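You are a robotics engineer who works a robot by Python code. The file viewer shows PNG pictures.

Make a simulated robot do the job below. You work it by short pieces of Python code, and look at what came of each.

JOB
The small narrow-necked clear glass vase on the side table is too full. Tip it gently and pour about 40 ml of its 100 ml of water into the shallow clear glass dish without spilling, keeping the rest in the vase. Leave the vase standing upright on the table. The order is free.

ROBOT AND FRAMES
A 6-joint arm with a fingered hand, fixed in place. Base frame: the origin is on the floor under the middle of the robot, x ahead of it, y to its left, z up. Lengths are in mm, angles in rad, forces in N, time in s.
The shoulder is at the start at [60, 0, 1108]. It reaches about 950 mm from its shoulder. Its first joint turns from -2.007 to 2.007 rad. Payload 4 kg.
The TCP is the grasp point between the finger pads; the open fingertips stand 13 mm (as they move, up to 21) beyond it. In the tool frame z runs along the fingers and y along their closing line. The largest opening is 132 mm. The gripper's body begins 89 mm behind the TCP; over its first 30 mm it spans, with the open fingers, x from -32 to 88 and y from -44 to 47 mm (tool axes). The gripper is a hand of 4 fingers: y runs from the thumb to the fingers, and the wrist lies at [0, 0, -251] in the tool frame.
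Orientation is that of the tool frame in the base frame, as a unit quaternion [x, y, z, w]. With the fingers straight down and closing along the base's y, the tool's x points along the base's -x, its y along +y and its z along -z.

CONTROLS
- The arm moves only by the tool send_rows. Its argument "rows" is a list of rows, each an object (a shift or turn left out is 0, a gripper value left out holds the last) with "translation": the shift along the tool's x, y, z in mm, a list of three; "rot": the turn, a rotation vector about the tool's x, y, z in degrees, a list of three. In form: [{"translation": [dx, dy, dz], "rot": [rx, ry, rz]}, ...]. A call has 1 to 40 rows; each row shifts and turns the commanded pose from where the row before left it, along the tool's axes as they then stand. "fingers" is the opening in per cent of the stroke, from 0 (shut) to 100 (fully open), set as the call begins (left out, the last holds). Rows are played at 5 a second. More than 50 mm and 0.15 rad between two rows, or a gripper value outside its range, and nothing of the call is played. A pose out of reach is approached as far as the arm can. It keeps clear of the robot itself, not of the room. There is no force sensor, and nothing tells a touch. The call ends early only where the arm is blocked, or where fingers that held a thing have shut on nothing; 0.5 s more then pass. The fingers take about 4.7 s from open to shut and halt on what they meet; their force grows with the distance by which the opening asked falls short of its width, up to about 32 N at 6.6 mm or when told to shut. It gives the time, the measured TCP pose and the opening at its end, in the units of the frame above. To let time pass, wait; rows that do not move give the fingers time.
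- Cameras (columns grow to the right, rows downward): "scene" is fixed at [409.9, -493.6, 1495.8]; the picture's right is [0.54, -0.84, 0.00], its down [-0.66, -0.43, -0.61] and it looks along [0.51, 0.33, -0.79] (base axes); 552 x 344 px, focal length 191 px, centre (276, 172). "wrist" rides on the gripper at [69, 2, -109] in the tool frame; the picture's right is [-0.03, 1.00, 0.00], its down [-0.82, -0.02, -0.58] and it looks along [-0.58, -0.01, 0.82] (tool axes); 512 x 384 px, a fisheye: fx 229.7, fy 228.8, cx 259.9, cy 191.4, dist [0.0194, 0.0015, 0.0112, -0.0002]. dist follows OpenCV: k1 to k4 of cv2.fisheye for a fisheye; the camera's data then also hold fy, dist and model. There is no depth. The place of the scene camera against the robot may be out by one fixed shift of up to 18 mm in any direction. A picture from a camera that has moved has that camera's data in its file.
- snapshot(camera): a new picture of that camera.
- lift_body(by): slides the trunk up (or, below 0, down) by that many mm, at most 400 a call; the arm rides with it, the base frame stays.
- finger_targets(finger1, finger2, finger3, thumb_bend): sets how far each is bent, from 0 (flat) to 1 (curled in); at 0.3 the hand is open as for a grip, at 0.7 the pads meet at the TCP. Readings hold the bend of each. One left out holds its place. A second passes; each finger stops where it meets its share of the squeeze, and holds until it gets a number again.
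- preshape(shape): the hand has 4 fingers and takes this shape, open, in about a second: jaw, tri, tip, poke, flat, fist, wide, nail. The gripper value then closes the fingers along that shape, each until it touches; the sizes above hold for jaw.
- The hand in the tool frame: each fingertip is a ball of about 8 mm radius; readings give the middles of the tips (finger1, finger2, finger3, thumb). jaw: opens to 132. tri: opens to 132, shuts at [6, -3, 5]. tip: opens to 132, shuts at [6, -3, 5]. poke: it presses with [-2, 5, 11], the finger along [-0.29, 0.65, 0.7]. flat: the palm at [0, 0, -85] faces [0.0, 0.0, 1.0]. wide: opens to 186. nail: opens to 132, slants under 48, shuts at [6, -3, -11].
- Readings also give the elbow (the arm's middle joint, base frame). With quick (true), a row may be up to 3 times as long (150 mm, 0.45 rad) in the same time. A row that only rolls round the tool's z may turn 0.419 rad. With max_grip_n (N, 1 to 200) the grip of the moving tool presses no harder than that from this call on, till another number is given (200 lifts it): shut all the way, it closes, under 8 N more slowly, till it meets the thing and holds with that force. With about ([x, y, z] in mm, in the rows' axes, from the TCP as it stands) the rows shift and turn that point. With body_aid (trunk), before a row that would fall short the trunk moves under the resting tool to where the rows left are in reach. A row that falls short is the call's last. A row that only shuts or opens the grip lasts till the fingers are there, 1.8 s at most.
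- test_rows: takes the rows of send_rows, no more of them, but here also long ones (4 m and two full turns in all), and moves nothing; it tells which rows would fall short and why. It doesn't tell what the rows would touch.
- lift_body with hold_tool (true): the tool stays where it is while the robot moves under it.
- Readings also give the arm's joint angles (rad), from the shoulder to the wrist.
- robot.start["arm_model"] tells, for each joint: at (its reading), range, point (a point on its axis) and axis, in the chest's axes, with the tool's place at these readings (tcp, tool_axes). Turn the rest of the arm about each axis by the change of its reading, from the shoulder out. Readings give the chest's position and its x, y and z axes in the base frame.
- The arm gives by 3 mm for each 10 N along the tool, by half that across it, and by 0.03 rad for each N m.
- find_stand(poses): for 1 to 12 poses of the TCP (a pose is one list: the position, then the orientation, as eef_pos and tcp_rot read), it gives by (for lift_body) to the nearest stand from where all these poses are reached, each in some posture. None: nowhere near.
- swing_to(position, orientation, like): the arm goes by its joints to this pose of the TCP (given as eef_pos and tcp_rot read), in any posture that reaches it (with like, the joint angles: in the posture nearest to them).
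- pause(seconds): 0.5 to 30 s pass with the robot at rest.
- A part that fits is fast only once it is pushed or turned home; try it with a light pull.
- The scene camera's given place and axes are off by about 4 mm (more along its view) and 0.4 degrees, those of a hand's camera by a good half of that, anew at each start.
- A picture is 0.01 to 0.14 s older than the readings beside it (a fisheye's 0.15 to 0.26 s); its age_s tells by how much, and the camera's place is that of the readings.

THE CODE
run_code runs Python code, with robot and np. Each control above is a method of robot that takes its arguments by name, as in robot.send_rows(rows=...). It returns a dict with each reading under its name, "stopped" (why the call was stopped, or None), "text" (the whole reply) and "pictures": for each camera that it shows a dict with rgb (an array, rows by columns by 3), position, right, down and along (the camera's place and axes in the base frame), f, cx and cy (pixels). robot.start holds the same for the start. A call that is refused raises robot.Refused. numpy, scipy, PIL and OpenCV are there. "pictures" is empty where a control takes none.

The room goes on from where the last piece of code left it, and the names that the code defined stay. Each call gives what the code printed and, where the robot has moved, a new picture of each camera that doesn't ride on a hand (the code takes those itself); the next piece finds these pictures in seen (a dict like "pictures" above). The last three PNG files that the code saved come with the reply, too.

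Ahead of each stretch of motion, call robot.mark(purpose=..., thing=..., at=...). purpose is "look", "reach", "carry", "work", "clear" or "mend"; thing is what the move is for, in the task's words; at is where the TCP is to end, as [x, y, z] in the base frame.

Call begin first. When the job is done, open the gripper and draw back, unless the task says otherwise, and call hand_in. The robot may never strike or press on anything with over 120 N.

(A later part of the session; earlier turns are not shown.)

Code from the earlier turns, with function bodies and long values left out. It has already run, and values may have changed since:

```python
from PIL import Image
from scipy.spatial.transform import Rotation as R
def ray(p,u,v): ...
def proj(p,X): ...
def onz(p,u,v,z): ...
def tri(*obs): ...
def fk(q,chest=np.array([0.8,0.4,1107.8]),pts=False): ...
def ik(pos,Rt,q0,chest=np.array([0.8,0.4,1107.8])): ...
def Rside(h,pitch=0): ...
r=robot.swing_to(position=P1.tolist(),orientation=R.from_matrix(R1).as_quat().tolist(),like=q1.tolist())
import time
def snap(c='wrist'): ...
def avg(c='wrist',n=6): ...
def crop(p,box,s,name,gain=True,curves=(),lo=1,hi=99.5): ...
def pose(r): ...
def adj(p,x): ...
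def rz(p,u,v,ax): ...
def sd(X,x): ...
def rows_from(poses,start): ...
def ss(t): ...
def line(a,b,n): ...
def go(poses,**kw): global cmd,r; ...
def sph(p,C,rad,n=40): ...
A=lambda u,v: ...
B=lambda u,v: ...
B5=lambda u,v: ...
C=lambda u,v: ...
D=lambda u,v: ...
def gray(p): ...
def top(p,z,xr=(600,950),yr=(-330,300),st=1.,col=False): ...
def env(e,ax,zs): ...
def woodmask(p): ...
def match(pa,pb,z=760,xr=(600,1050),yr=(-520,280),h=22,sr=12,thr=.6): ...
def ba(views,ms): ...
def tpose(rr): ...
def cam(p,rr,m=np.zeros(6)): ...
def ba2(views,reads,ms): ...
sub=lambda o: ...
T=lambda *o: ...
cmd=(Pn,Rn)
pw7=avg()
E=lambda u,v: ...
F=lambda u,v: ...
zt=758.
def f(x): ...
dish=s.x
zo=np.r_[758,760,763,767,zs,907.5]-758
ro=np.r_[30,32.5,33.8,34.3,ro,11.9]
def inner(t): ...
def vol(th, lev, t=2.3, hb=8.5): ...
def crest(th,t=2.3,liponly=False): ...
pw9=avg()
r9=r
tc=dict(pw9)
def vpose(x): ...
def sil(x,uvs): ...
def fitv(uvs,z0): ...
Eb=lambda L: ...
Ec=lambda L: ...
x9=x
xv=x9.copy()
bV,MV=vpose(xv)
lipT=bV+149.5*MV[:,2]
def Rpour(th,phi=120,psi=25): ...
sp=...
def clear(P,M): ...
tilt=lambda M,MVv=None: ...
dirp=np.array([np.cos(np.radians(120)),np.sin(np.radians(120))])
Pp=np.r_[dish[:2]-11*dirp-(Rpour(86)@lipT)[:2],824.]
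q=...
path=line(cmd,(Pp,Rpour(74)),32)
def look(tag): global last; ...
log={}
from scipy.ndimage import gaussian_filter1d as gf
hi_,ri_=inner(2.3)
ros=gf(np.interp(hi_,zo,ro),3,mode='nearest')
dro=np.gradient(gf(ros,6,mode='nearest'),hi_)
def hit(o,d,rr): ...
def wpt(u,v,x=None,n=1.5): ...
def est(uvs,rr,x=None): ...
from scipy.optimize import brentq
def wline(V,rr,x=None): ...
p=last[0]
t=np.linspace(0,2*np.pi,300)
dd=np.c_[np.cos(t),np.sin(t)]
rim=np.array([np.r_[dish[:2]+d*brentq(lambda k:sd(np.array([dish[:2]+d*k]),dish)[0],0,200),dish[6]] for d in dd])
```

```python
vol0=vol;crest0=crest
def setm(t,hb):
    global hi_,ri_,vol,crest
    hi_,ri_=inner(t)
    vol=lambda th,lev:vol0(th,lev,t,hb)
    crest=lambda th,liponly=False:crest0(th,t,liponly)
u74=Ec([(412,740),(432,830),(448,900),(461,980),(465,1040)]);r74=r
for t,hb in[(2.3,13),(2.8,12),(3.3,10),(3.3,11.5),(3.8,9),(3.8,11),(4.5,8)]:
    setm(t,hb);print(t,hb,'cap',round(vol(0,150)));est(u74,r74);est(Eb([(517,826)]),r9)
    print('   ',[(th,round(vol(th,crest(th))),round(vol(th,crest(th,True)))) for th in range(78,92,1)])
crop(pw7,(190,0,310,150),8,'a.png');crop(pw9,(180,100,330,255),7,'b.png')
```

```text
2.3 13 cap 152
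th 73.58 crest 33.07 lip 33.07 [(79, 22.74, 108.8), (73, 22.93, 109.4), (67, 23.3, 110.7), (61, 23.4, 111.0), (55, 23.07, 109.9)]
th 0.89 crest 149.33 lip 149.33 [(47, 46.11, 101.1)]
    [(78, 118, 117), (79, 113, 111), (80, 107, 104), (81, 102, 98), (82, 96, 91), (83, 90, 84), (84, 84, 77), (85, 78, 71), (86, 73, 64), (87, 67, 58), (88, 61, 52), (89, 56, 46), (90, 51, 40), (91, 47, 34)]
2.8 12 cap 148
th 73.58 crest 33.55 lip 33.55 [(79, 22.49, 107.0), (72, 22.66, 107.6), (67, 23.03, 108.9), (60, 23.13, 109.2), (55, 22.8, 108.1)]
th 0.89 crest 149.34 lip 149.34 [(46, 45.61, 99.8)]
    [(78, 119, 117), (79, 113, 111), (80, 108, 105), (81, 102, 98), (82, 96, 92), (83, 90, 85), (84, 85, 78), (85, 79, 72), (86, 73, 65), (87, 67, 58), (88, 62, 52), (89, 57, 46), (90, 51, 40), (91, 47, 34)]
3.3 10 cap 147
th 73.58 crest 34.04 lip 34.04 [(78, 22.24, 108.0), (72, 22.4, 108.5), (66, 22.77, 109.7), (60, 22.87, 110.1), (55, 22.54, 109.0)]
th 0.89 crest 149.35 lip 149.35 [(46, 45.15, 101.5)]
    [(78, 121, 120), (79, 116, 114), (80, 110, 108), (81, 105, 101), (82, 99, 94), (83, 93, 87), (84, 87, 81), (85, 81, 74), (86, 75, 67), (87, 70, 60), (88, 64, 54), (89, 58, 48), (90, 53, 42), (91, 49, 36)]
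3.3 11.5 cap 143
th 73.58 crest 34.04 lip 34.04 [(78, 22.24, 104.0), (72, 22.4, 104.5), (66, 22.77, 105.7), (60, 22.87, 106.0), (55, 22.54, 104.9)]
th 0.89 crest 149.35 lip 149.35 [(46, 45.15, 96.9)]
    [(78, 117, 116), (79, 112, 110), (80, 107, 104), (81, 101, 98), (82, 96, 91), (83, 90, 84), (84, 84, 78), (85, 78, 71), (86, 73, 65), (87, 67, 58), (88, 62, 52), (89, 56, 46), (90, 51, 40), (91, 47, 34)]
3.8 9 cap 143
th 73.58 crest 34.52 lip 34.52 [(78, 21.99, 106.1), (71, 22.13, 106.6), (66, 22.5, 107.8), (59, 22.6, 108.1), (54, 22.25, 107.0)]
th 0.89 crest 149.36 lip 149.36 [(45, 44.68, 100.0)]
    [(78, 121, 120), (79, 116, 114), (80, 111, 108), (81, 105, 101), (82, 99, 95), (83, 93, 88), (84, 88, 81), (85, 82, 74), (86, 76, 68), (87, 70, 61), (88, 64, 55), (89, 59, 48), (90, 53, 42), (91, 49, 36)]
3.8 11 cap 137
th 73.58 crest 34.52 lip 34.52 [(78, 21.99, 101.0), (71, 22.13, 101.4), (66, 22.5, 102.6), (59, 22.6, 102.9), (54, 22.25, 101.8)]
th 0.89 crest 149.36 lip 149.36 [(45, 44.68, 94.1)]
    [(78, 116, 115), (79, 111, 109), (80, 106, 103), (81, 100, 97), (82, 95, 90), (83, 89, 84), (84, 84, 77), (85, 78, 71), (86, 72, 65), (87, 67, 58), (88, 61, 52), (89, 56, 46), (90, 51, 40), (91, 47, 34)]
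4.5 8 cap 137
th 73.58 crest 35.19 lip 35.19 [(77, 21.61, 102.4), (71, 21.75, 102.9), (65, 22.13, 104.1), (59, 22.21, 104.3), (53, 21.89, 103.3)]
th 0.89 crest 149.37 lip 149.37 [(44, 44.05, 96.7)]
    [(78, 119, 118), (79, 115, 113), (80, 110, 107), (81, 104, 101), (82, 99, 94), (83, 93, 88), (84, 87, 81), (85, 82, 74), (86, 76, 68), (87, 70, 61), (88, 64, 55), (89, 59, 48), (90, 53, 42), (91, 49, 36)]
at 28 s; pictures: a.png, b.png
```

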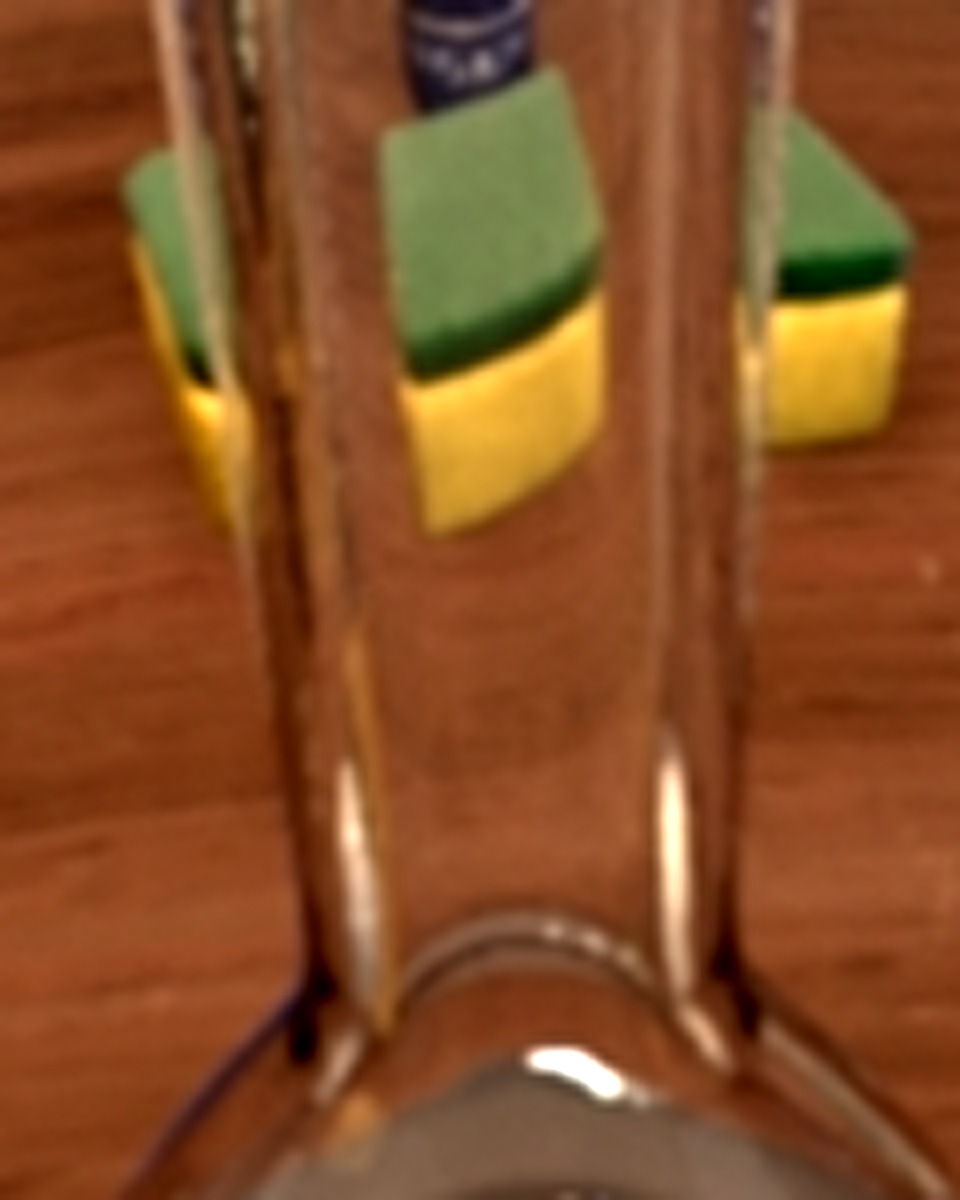

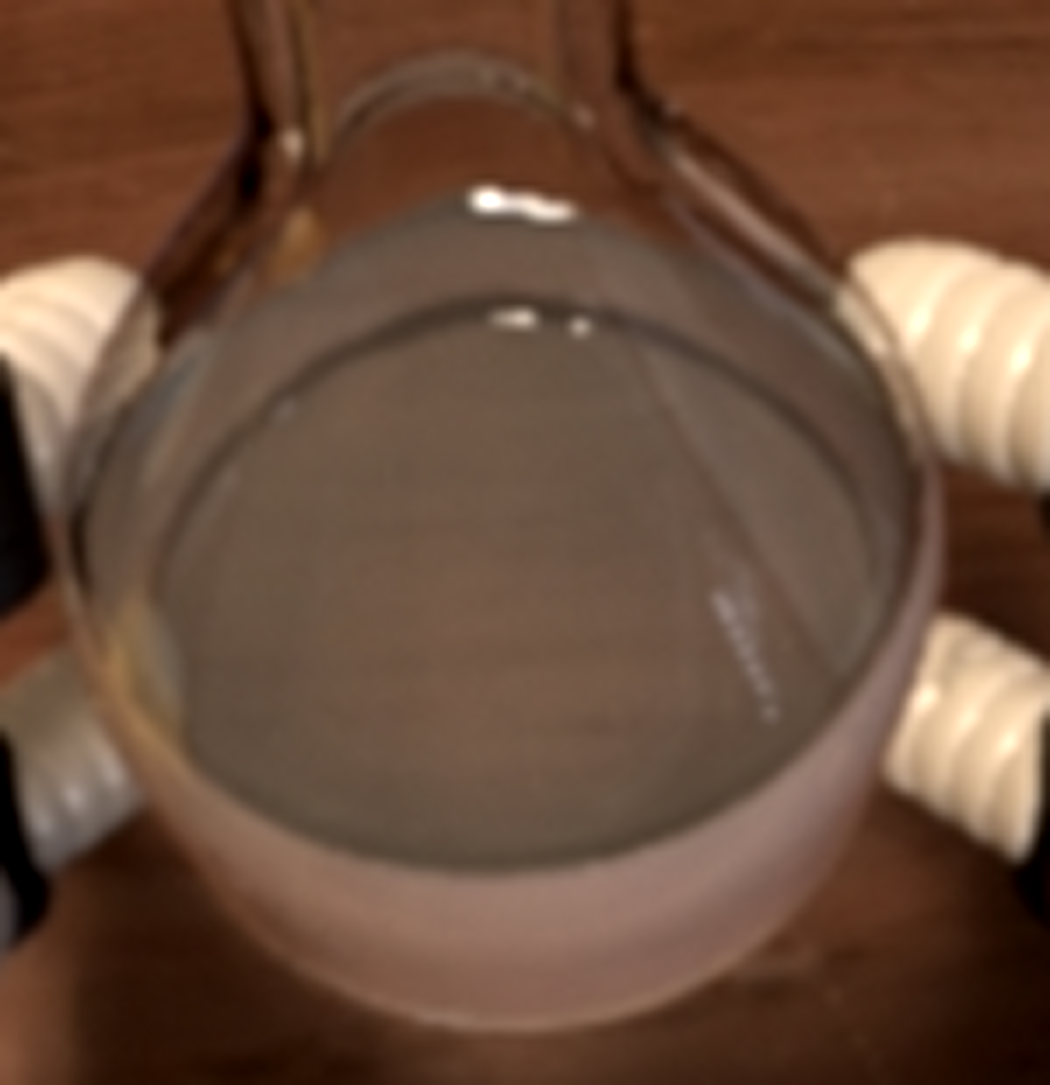

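```python
setm(3.3,11.5)
def tip(a,b,n,hold=0): return go([(Pp,Rpour(a+(b-a)*ss(t))) for t in np.arange(1,n+1)/n]+[(Pp,Rpour(b))]*hold)
robot.mark(purpose='work',thing='pour water from the vase into the shallow clear glass dish',at=Pp.tolist())
tip(74,83.5,16)
seq=[]
for i in range(4):
    seq.append(snap());time.sleep(.5)
look(83.5)
Image.fromarray(np.vstack([np.hstack([q['rgb'][:260,:340] for q in seq[:2]]),np.hstack([q['rgb'][:260,:340] for q in seq[2:]])])).resize((1360,1040),Image.BICUBIC).save('c.png')
```

```text
t 31.4 stop None pos [745.5 -43.1 825.2] err [ 0.6  0.  -0.8] [ 0.1  -0.02 -0.2 ] open 56.3 q [0.063, 1.183, 0.0, 1.806, 0.003, -0.991, -0.147]
[[18.0, 28.8, 4.6], [-17.9, 33.0, 4.1], [-18.5, -39.2, 5.2], [18.4, -37.9, 4.9]] tilt 83.33 sd 3.4609822423322836 chest [1.1, 0.3, 1107.8]
at 35 s; pictures: scene, a.png, b.png, c.png
```

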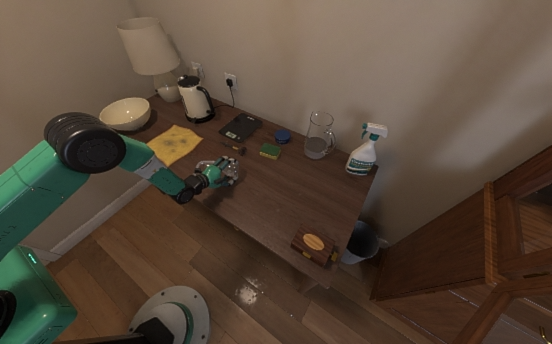

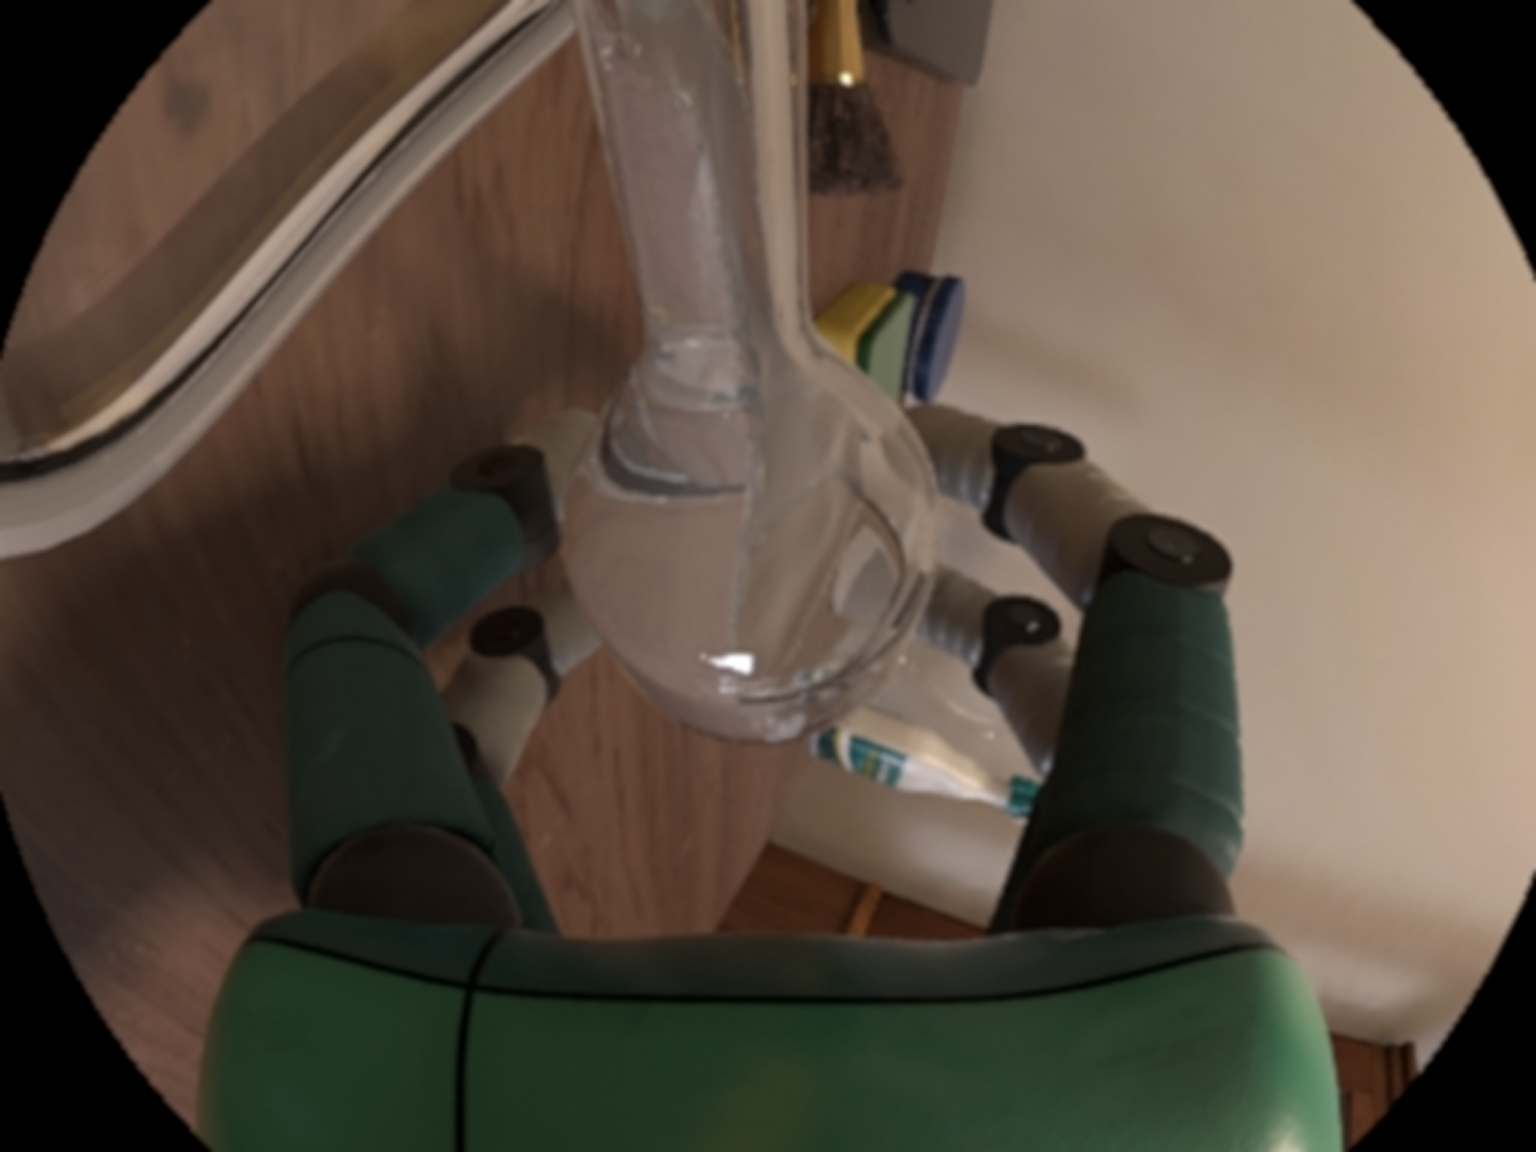

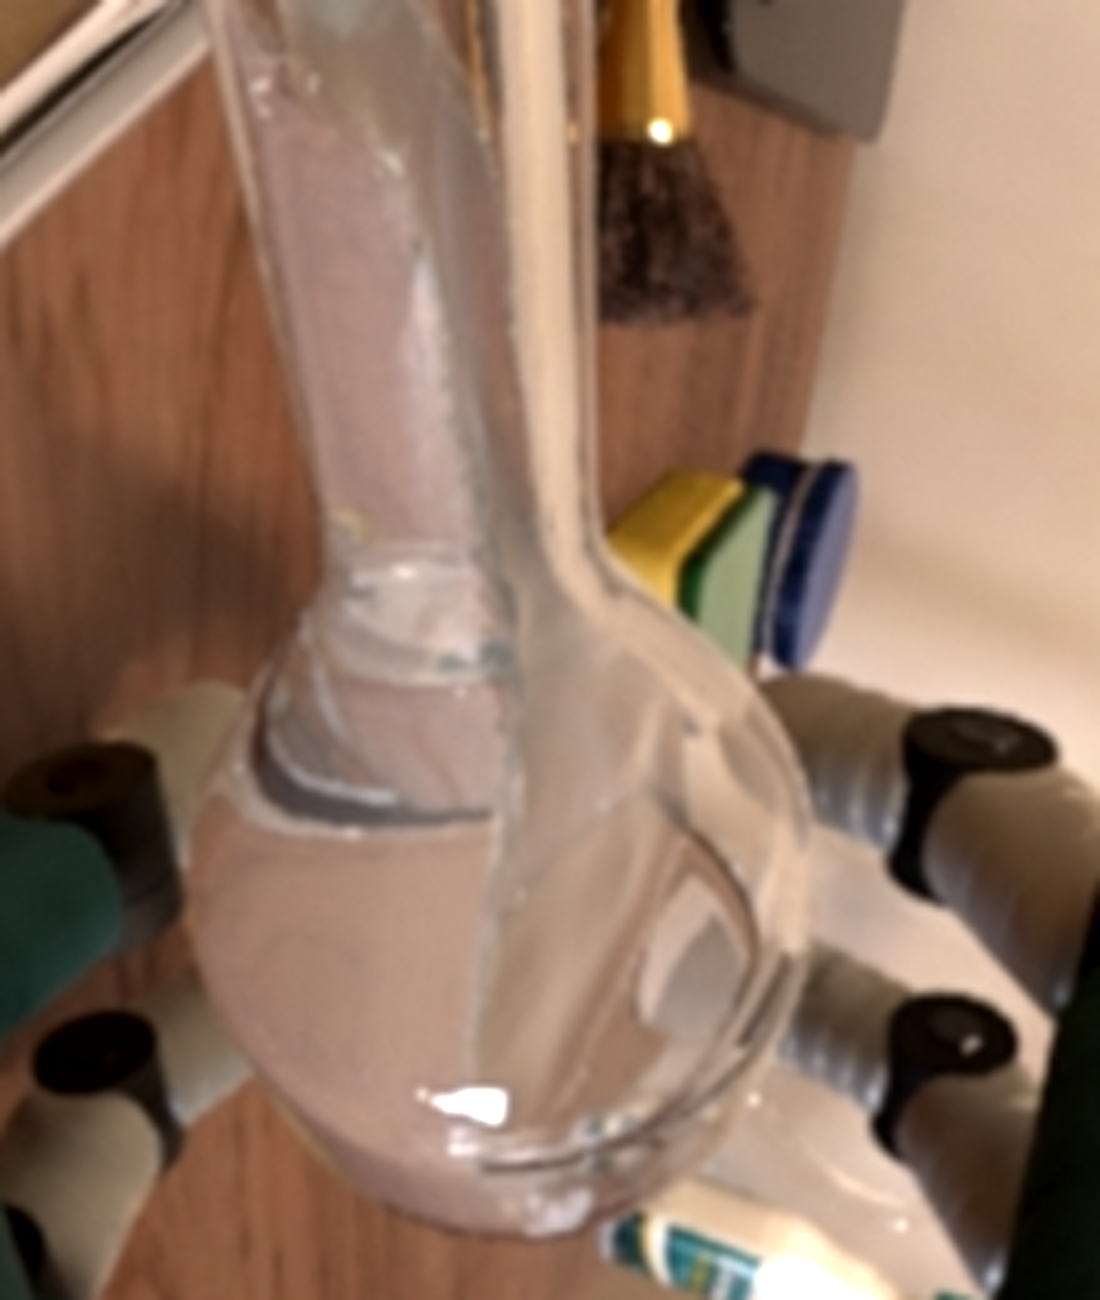

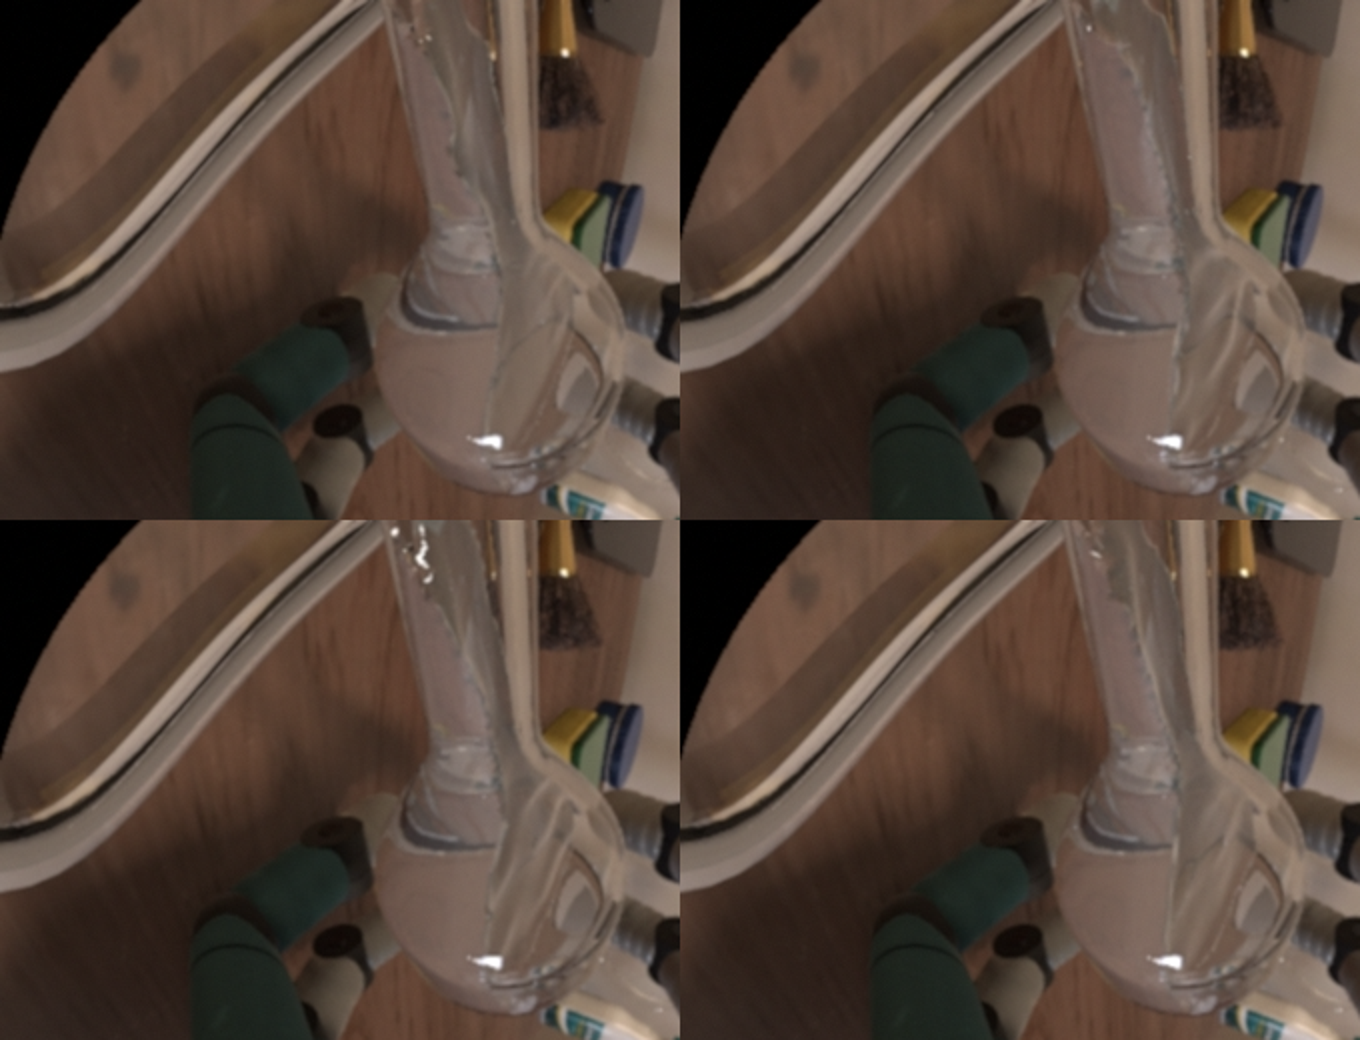

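```python
r835=r
uvs=Ec([(203,10),(592,10),(230,140),(596,140),(268,300),(596,300),(308,460),(598,480),(262,670),(715,655),(197,800),(797,780),(182,890),(815,880),(212,1010),(800,990),(278,1115),(400,1215),(520,1238)])
x,fu=fitv(uvs,-28.6);print(x[:3].round(1),np.degrees(x[3:]).round(2),fu.round(1));x835=x
wl=Ec([(420,270),(470,460),(503,720),(497,830),(488,900),(480,980),(473,1040)])
est(wl,r,x835);est(wl,r)
p=snap();crop(p,(150,0,370,260),5,'b.png');crop(p,(0,0,220,200),6,'a.png');crop(snap('scene'),(180,135,270,205),12,'c.png')
```

```text
[ -5.   -0.2 -27.9] [-0.02  0.51] [ 0.  -0.7  0.5  0.4  0.1  0.5 -1.3 -0.2  0.8  0.3  0.1 -0.2  0.4 -0.3
  0.1  0.8 -0.1  0.1  0.3  0.7]
th 82.99 crest 11.2 lip 9.73 [(114, 16.21, 109.0), (101, 15.84, 107.6), (79, 15.05, 104.7), (71, 15.36, 105.8), (66, 15.29, 105.6), (59, 15.29, 105.6), (54, 15.18, 105.2)]
th 83.12 crest 10.89 lip 9.39 [(114, 16.15, 109.2), (102, 15.71, 107.6), (80, 14.62, 103.5), (72, 14.8, 104.2), (67, 14.7, 103.8), (60, 14.64, 103.6), (55, 14.51, 103.1)]
at 39 s; pictures: b.png, a.png, c.png
```

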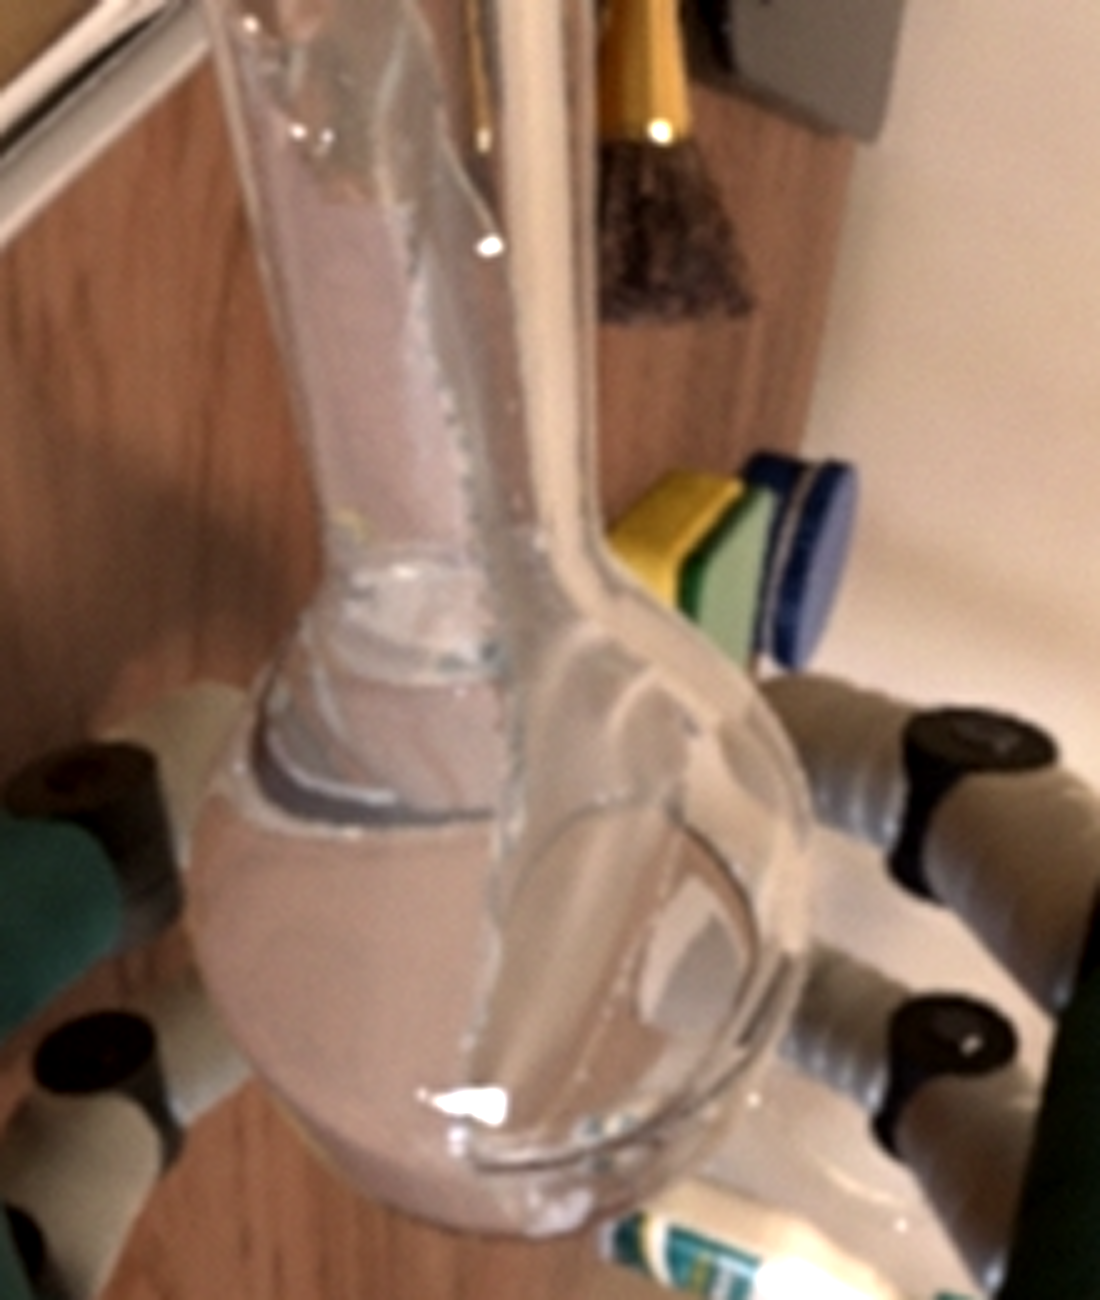

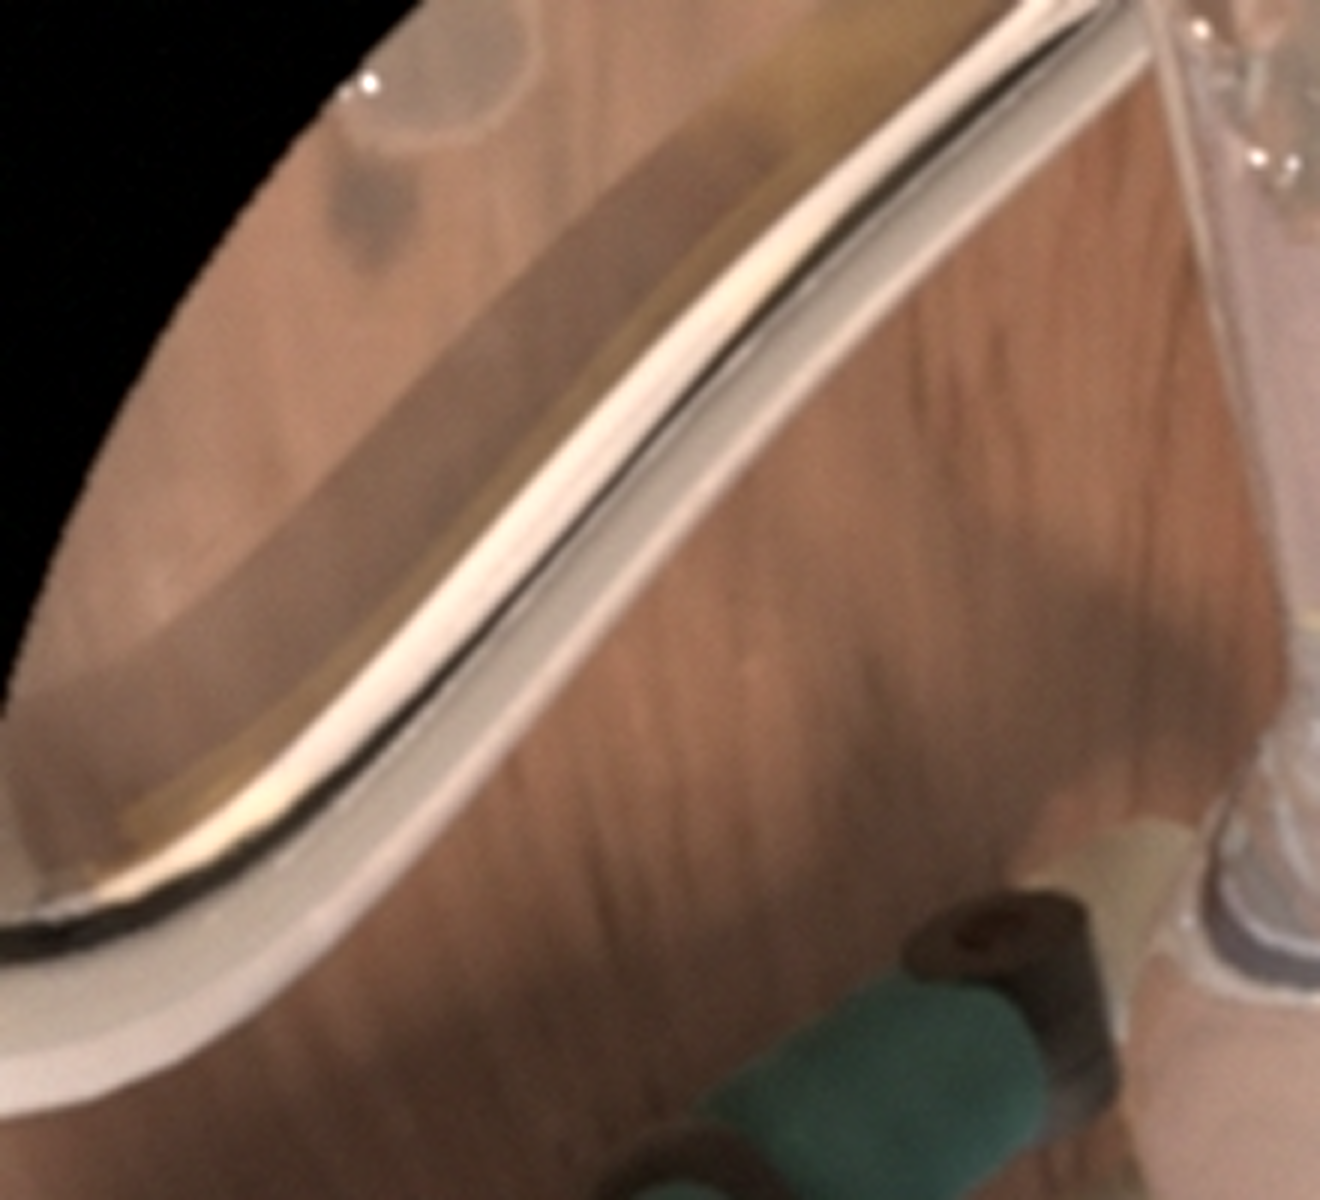

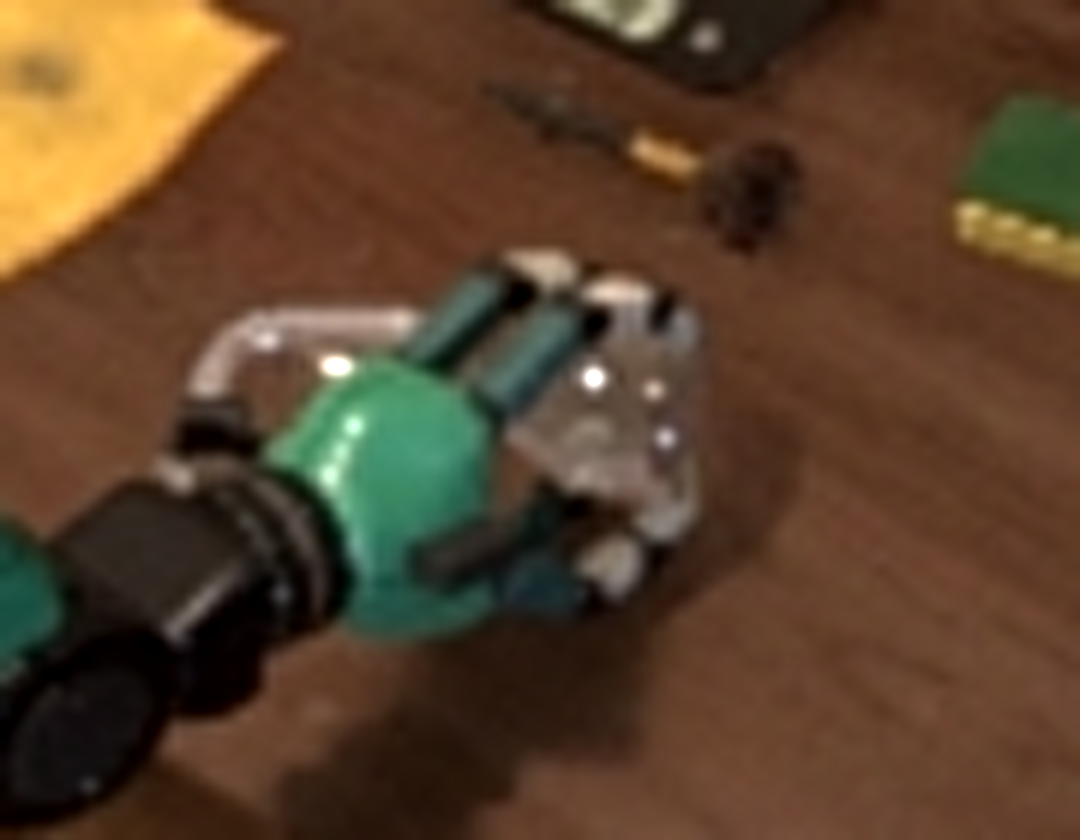

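```python
robot.mark(purpose='work',thing='pour water from the vase into the shallow clear glass dish',at=Pp.tolist())
go([(Pp,Rpour(t)) for t in np.linspace(83.5,87.5,26)[1:]])
p=snap();log['87.5a']=(p,r);print(r['fingertips'],tilt(tpose(r)[1]))
crop(p,(150,0,370,260),5,'b.png');crop(p,(0,0,512,384),3,'a.png',gain=False)
```

```text
t 44.5 stop None pos [745.5 -43.3 825.6] err [ 0.6 -0.2 -0.4] [-0.07 -0.26 -0.25] open 56.3 q [0.051, 1.204, 0.0, 1.806, 0.045, -1.058, -0.22]
[[18.0, 28.8, 4.6], [-17.9, 33.0, 4.1], [-18.5, -39.2, 5.2], [18.4, -37.9, 4.9]] 87.73149863514317
at 45 s; pictures: scene, b.png, a.png
```

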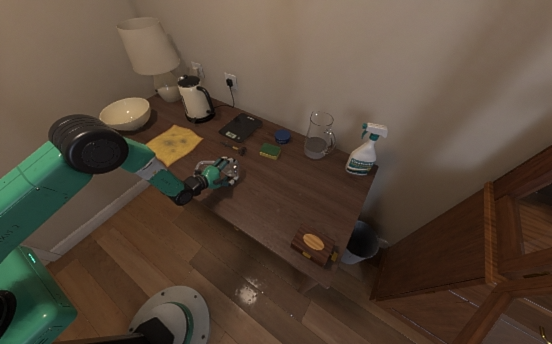

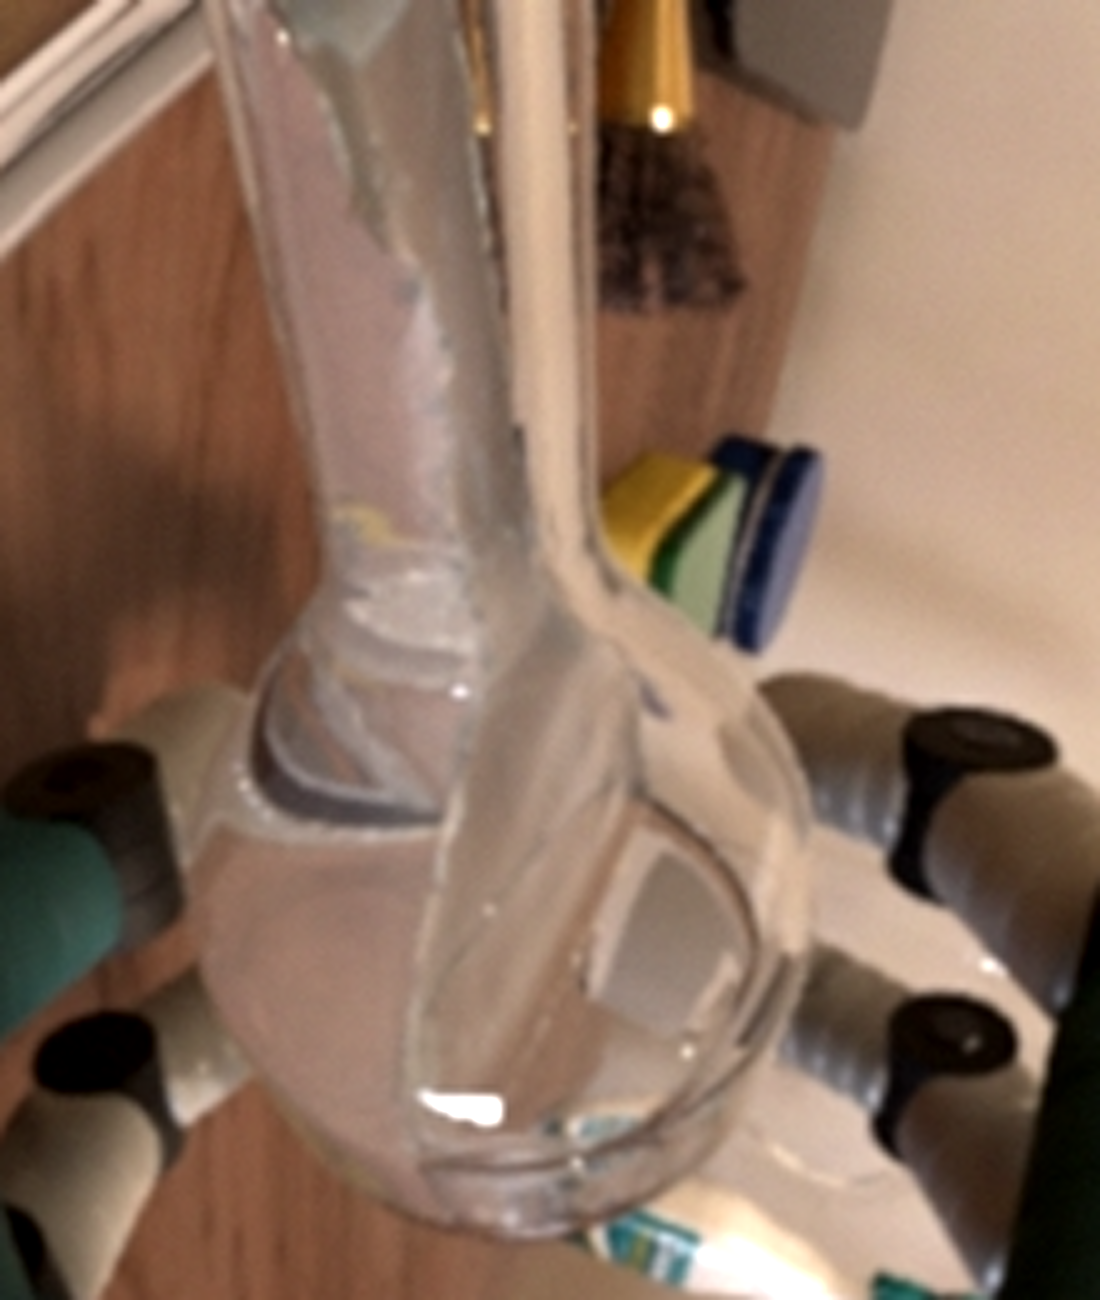

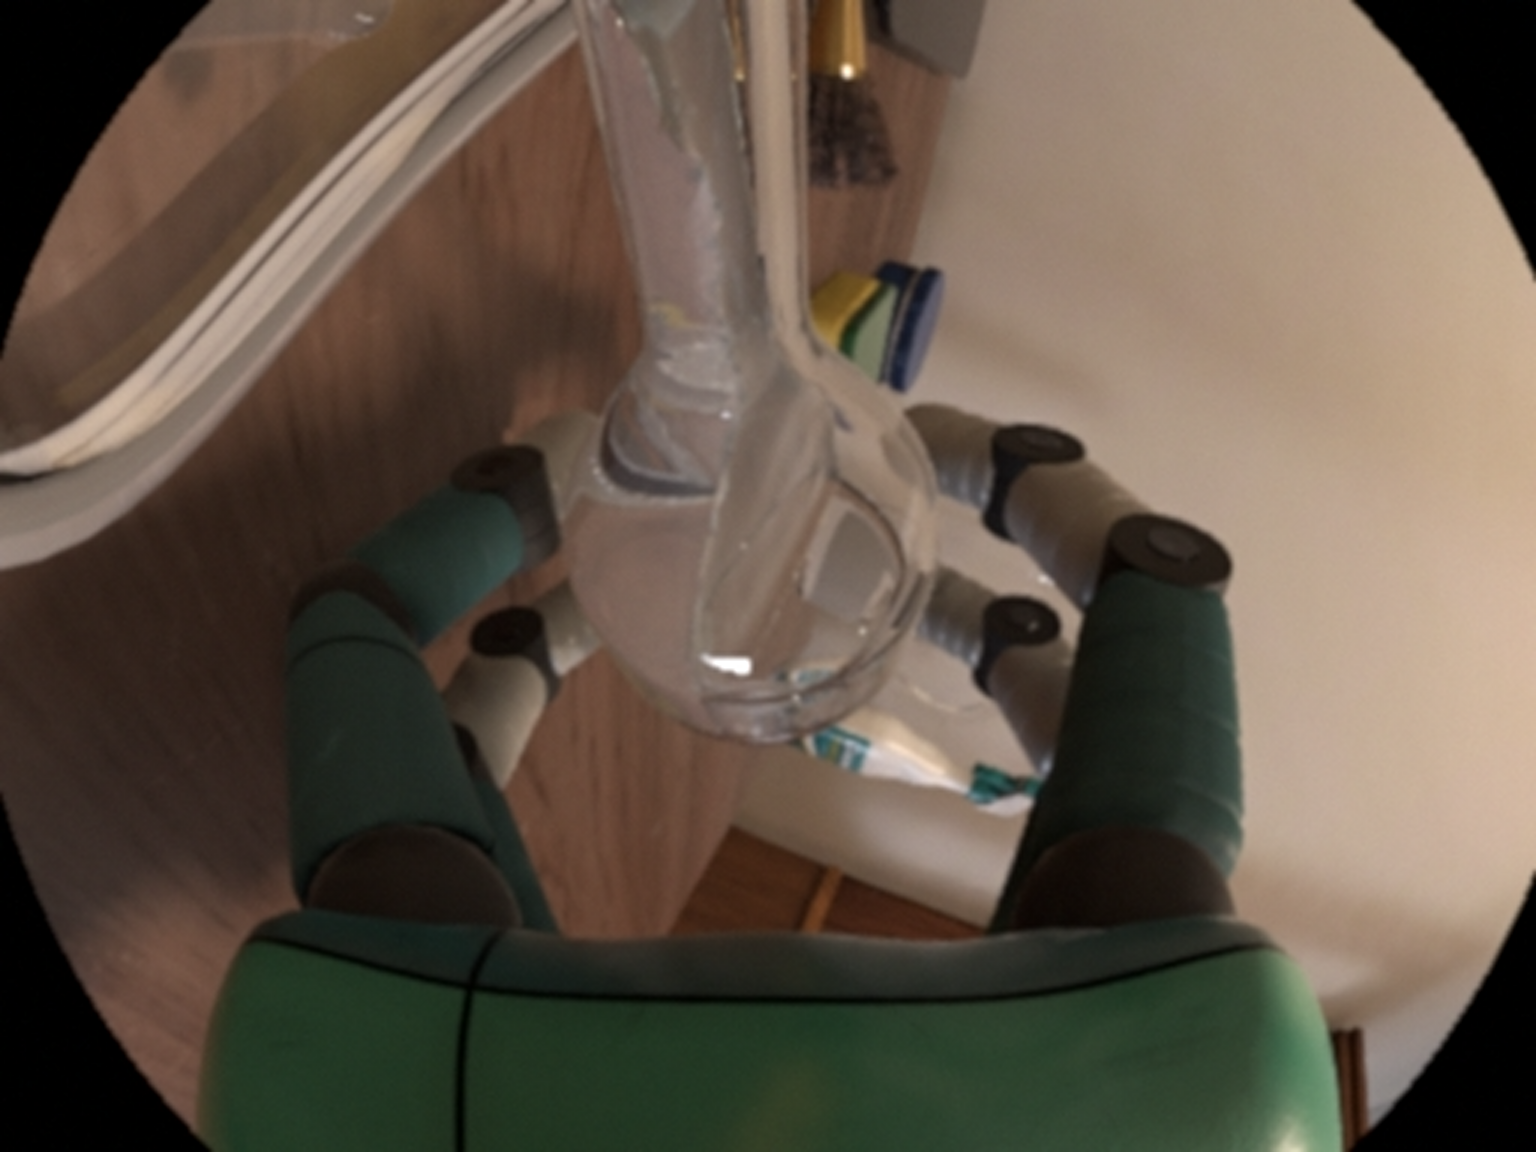

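```python
w=robot.snapshot(camera='wrist');p=w['pictures']['wrist'];print(w.get('clock'));log['87.5b']=(p,r)
est(Ec([(463,720),(442,830),(429,900),(413,980),(404,1040)]),r,x835)
crop(p,(150,0,370,260),5,'b.png');crop(p,(0,0,512,384),3,'a.png',gain=False)
```

```text
None
th 87.39 crest 0.86 lip -1.76 [(80, 6.92, 89.2), (71, 6.54, 87.7), (65, 6.32, 86.8), (59, 5.91, 85.2), (53, 5.77, 84.6)]
at 47 s; pictures: b.png, a.png
```

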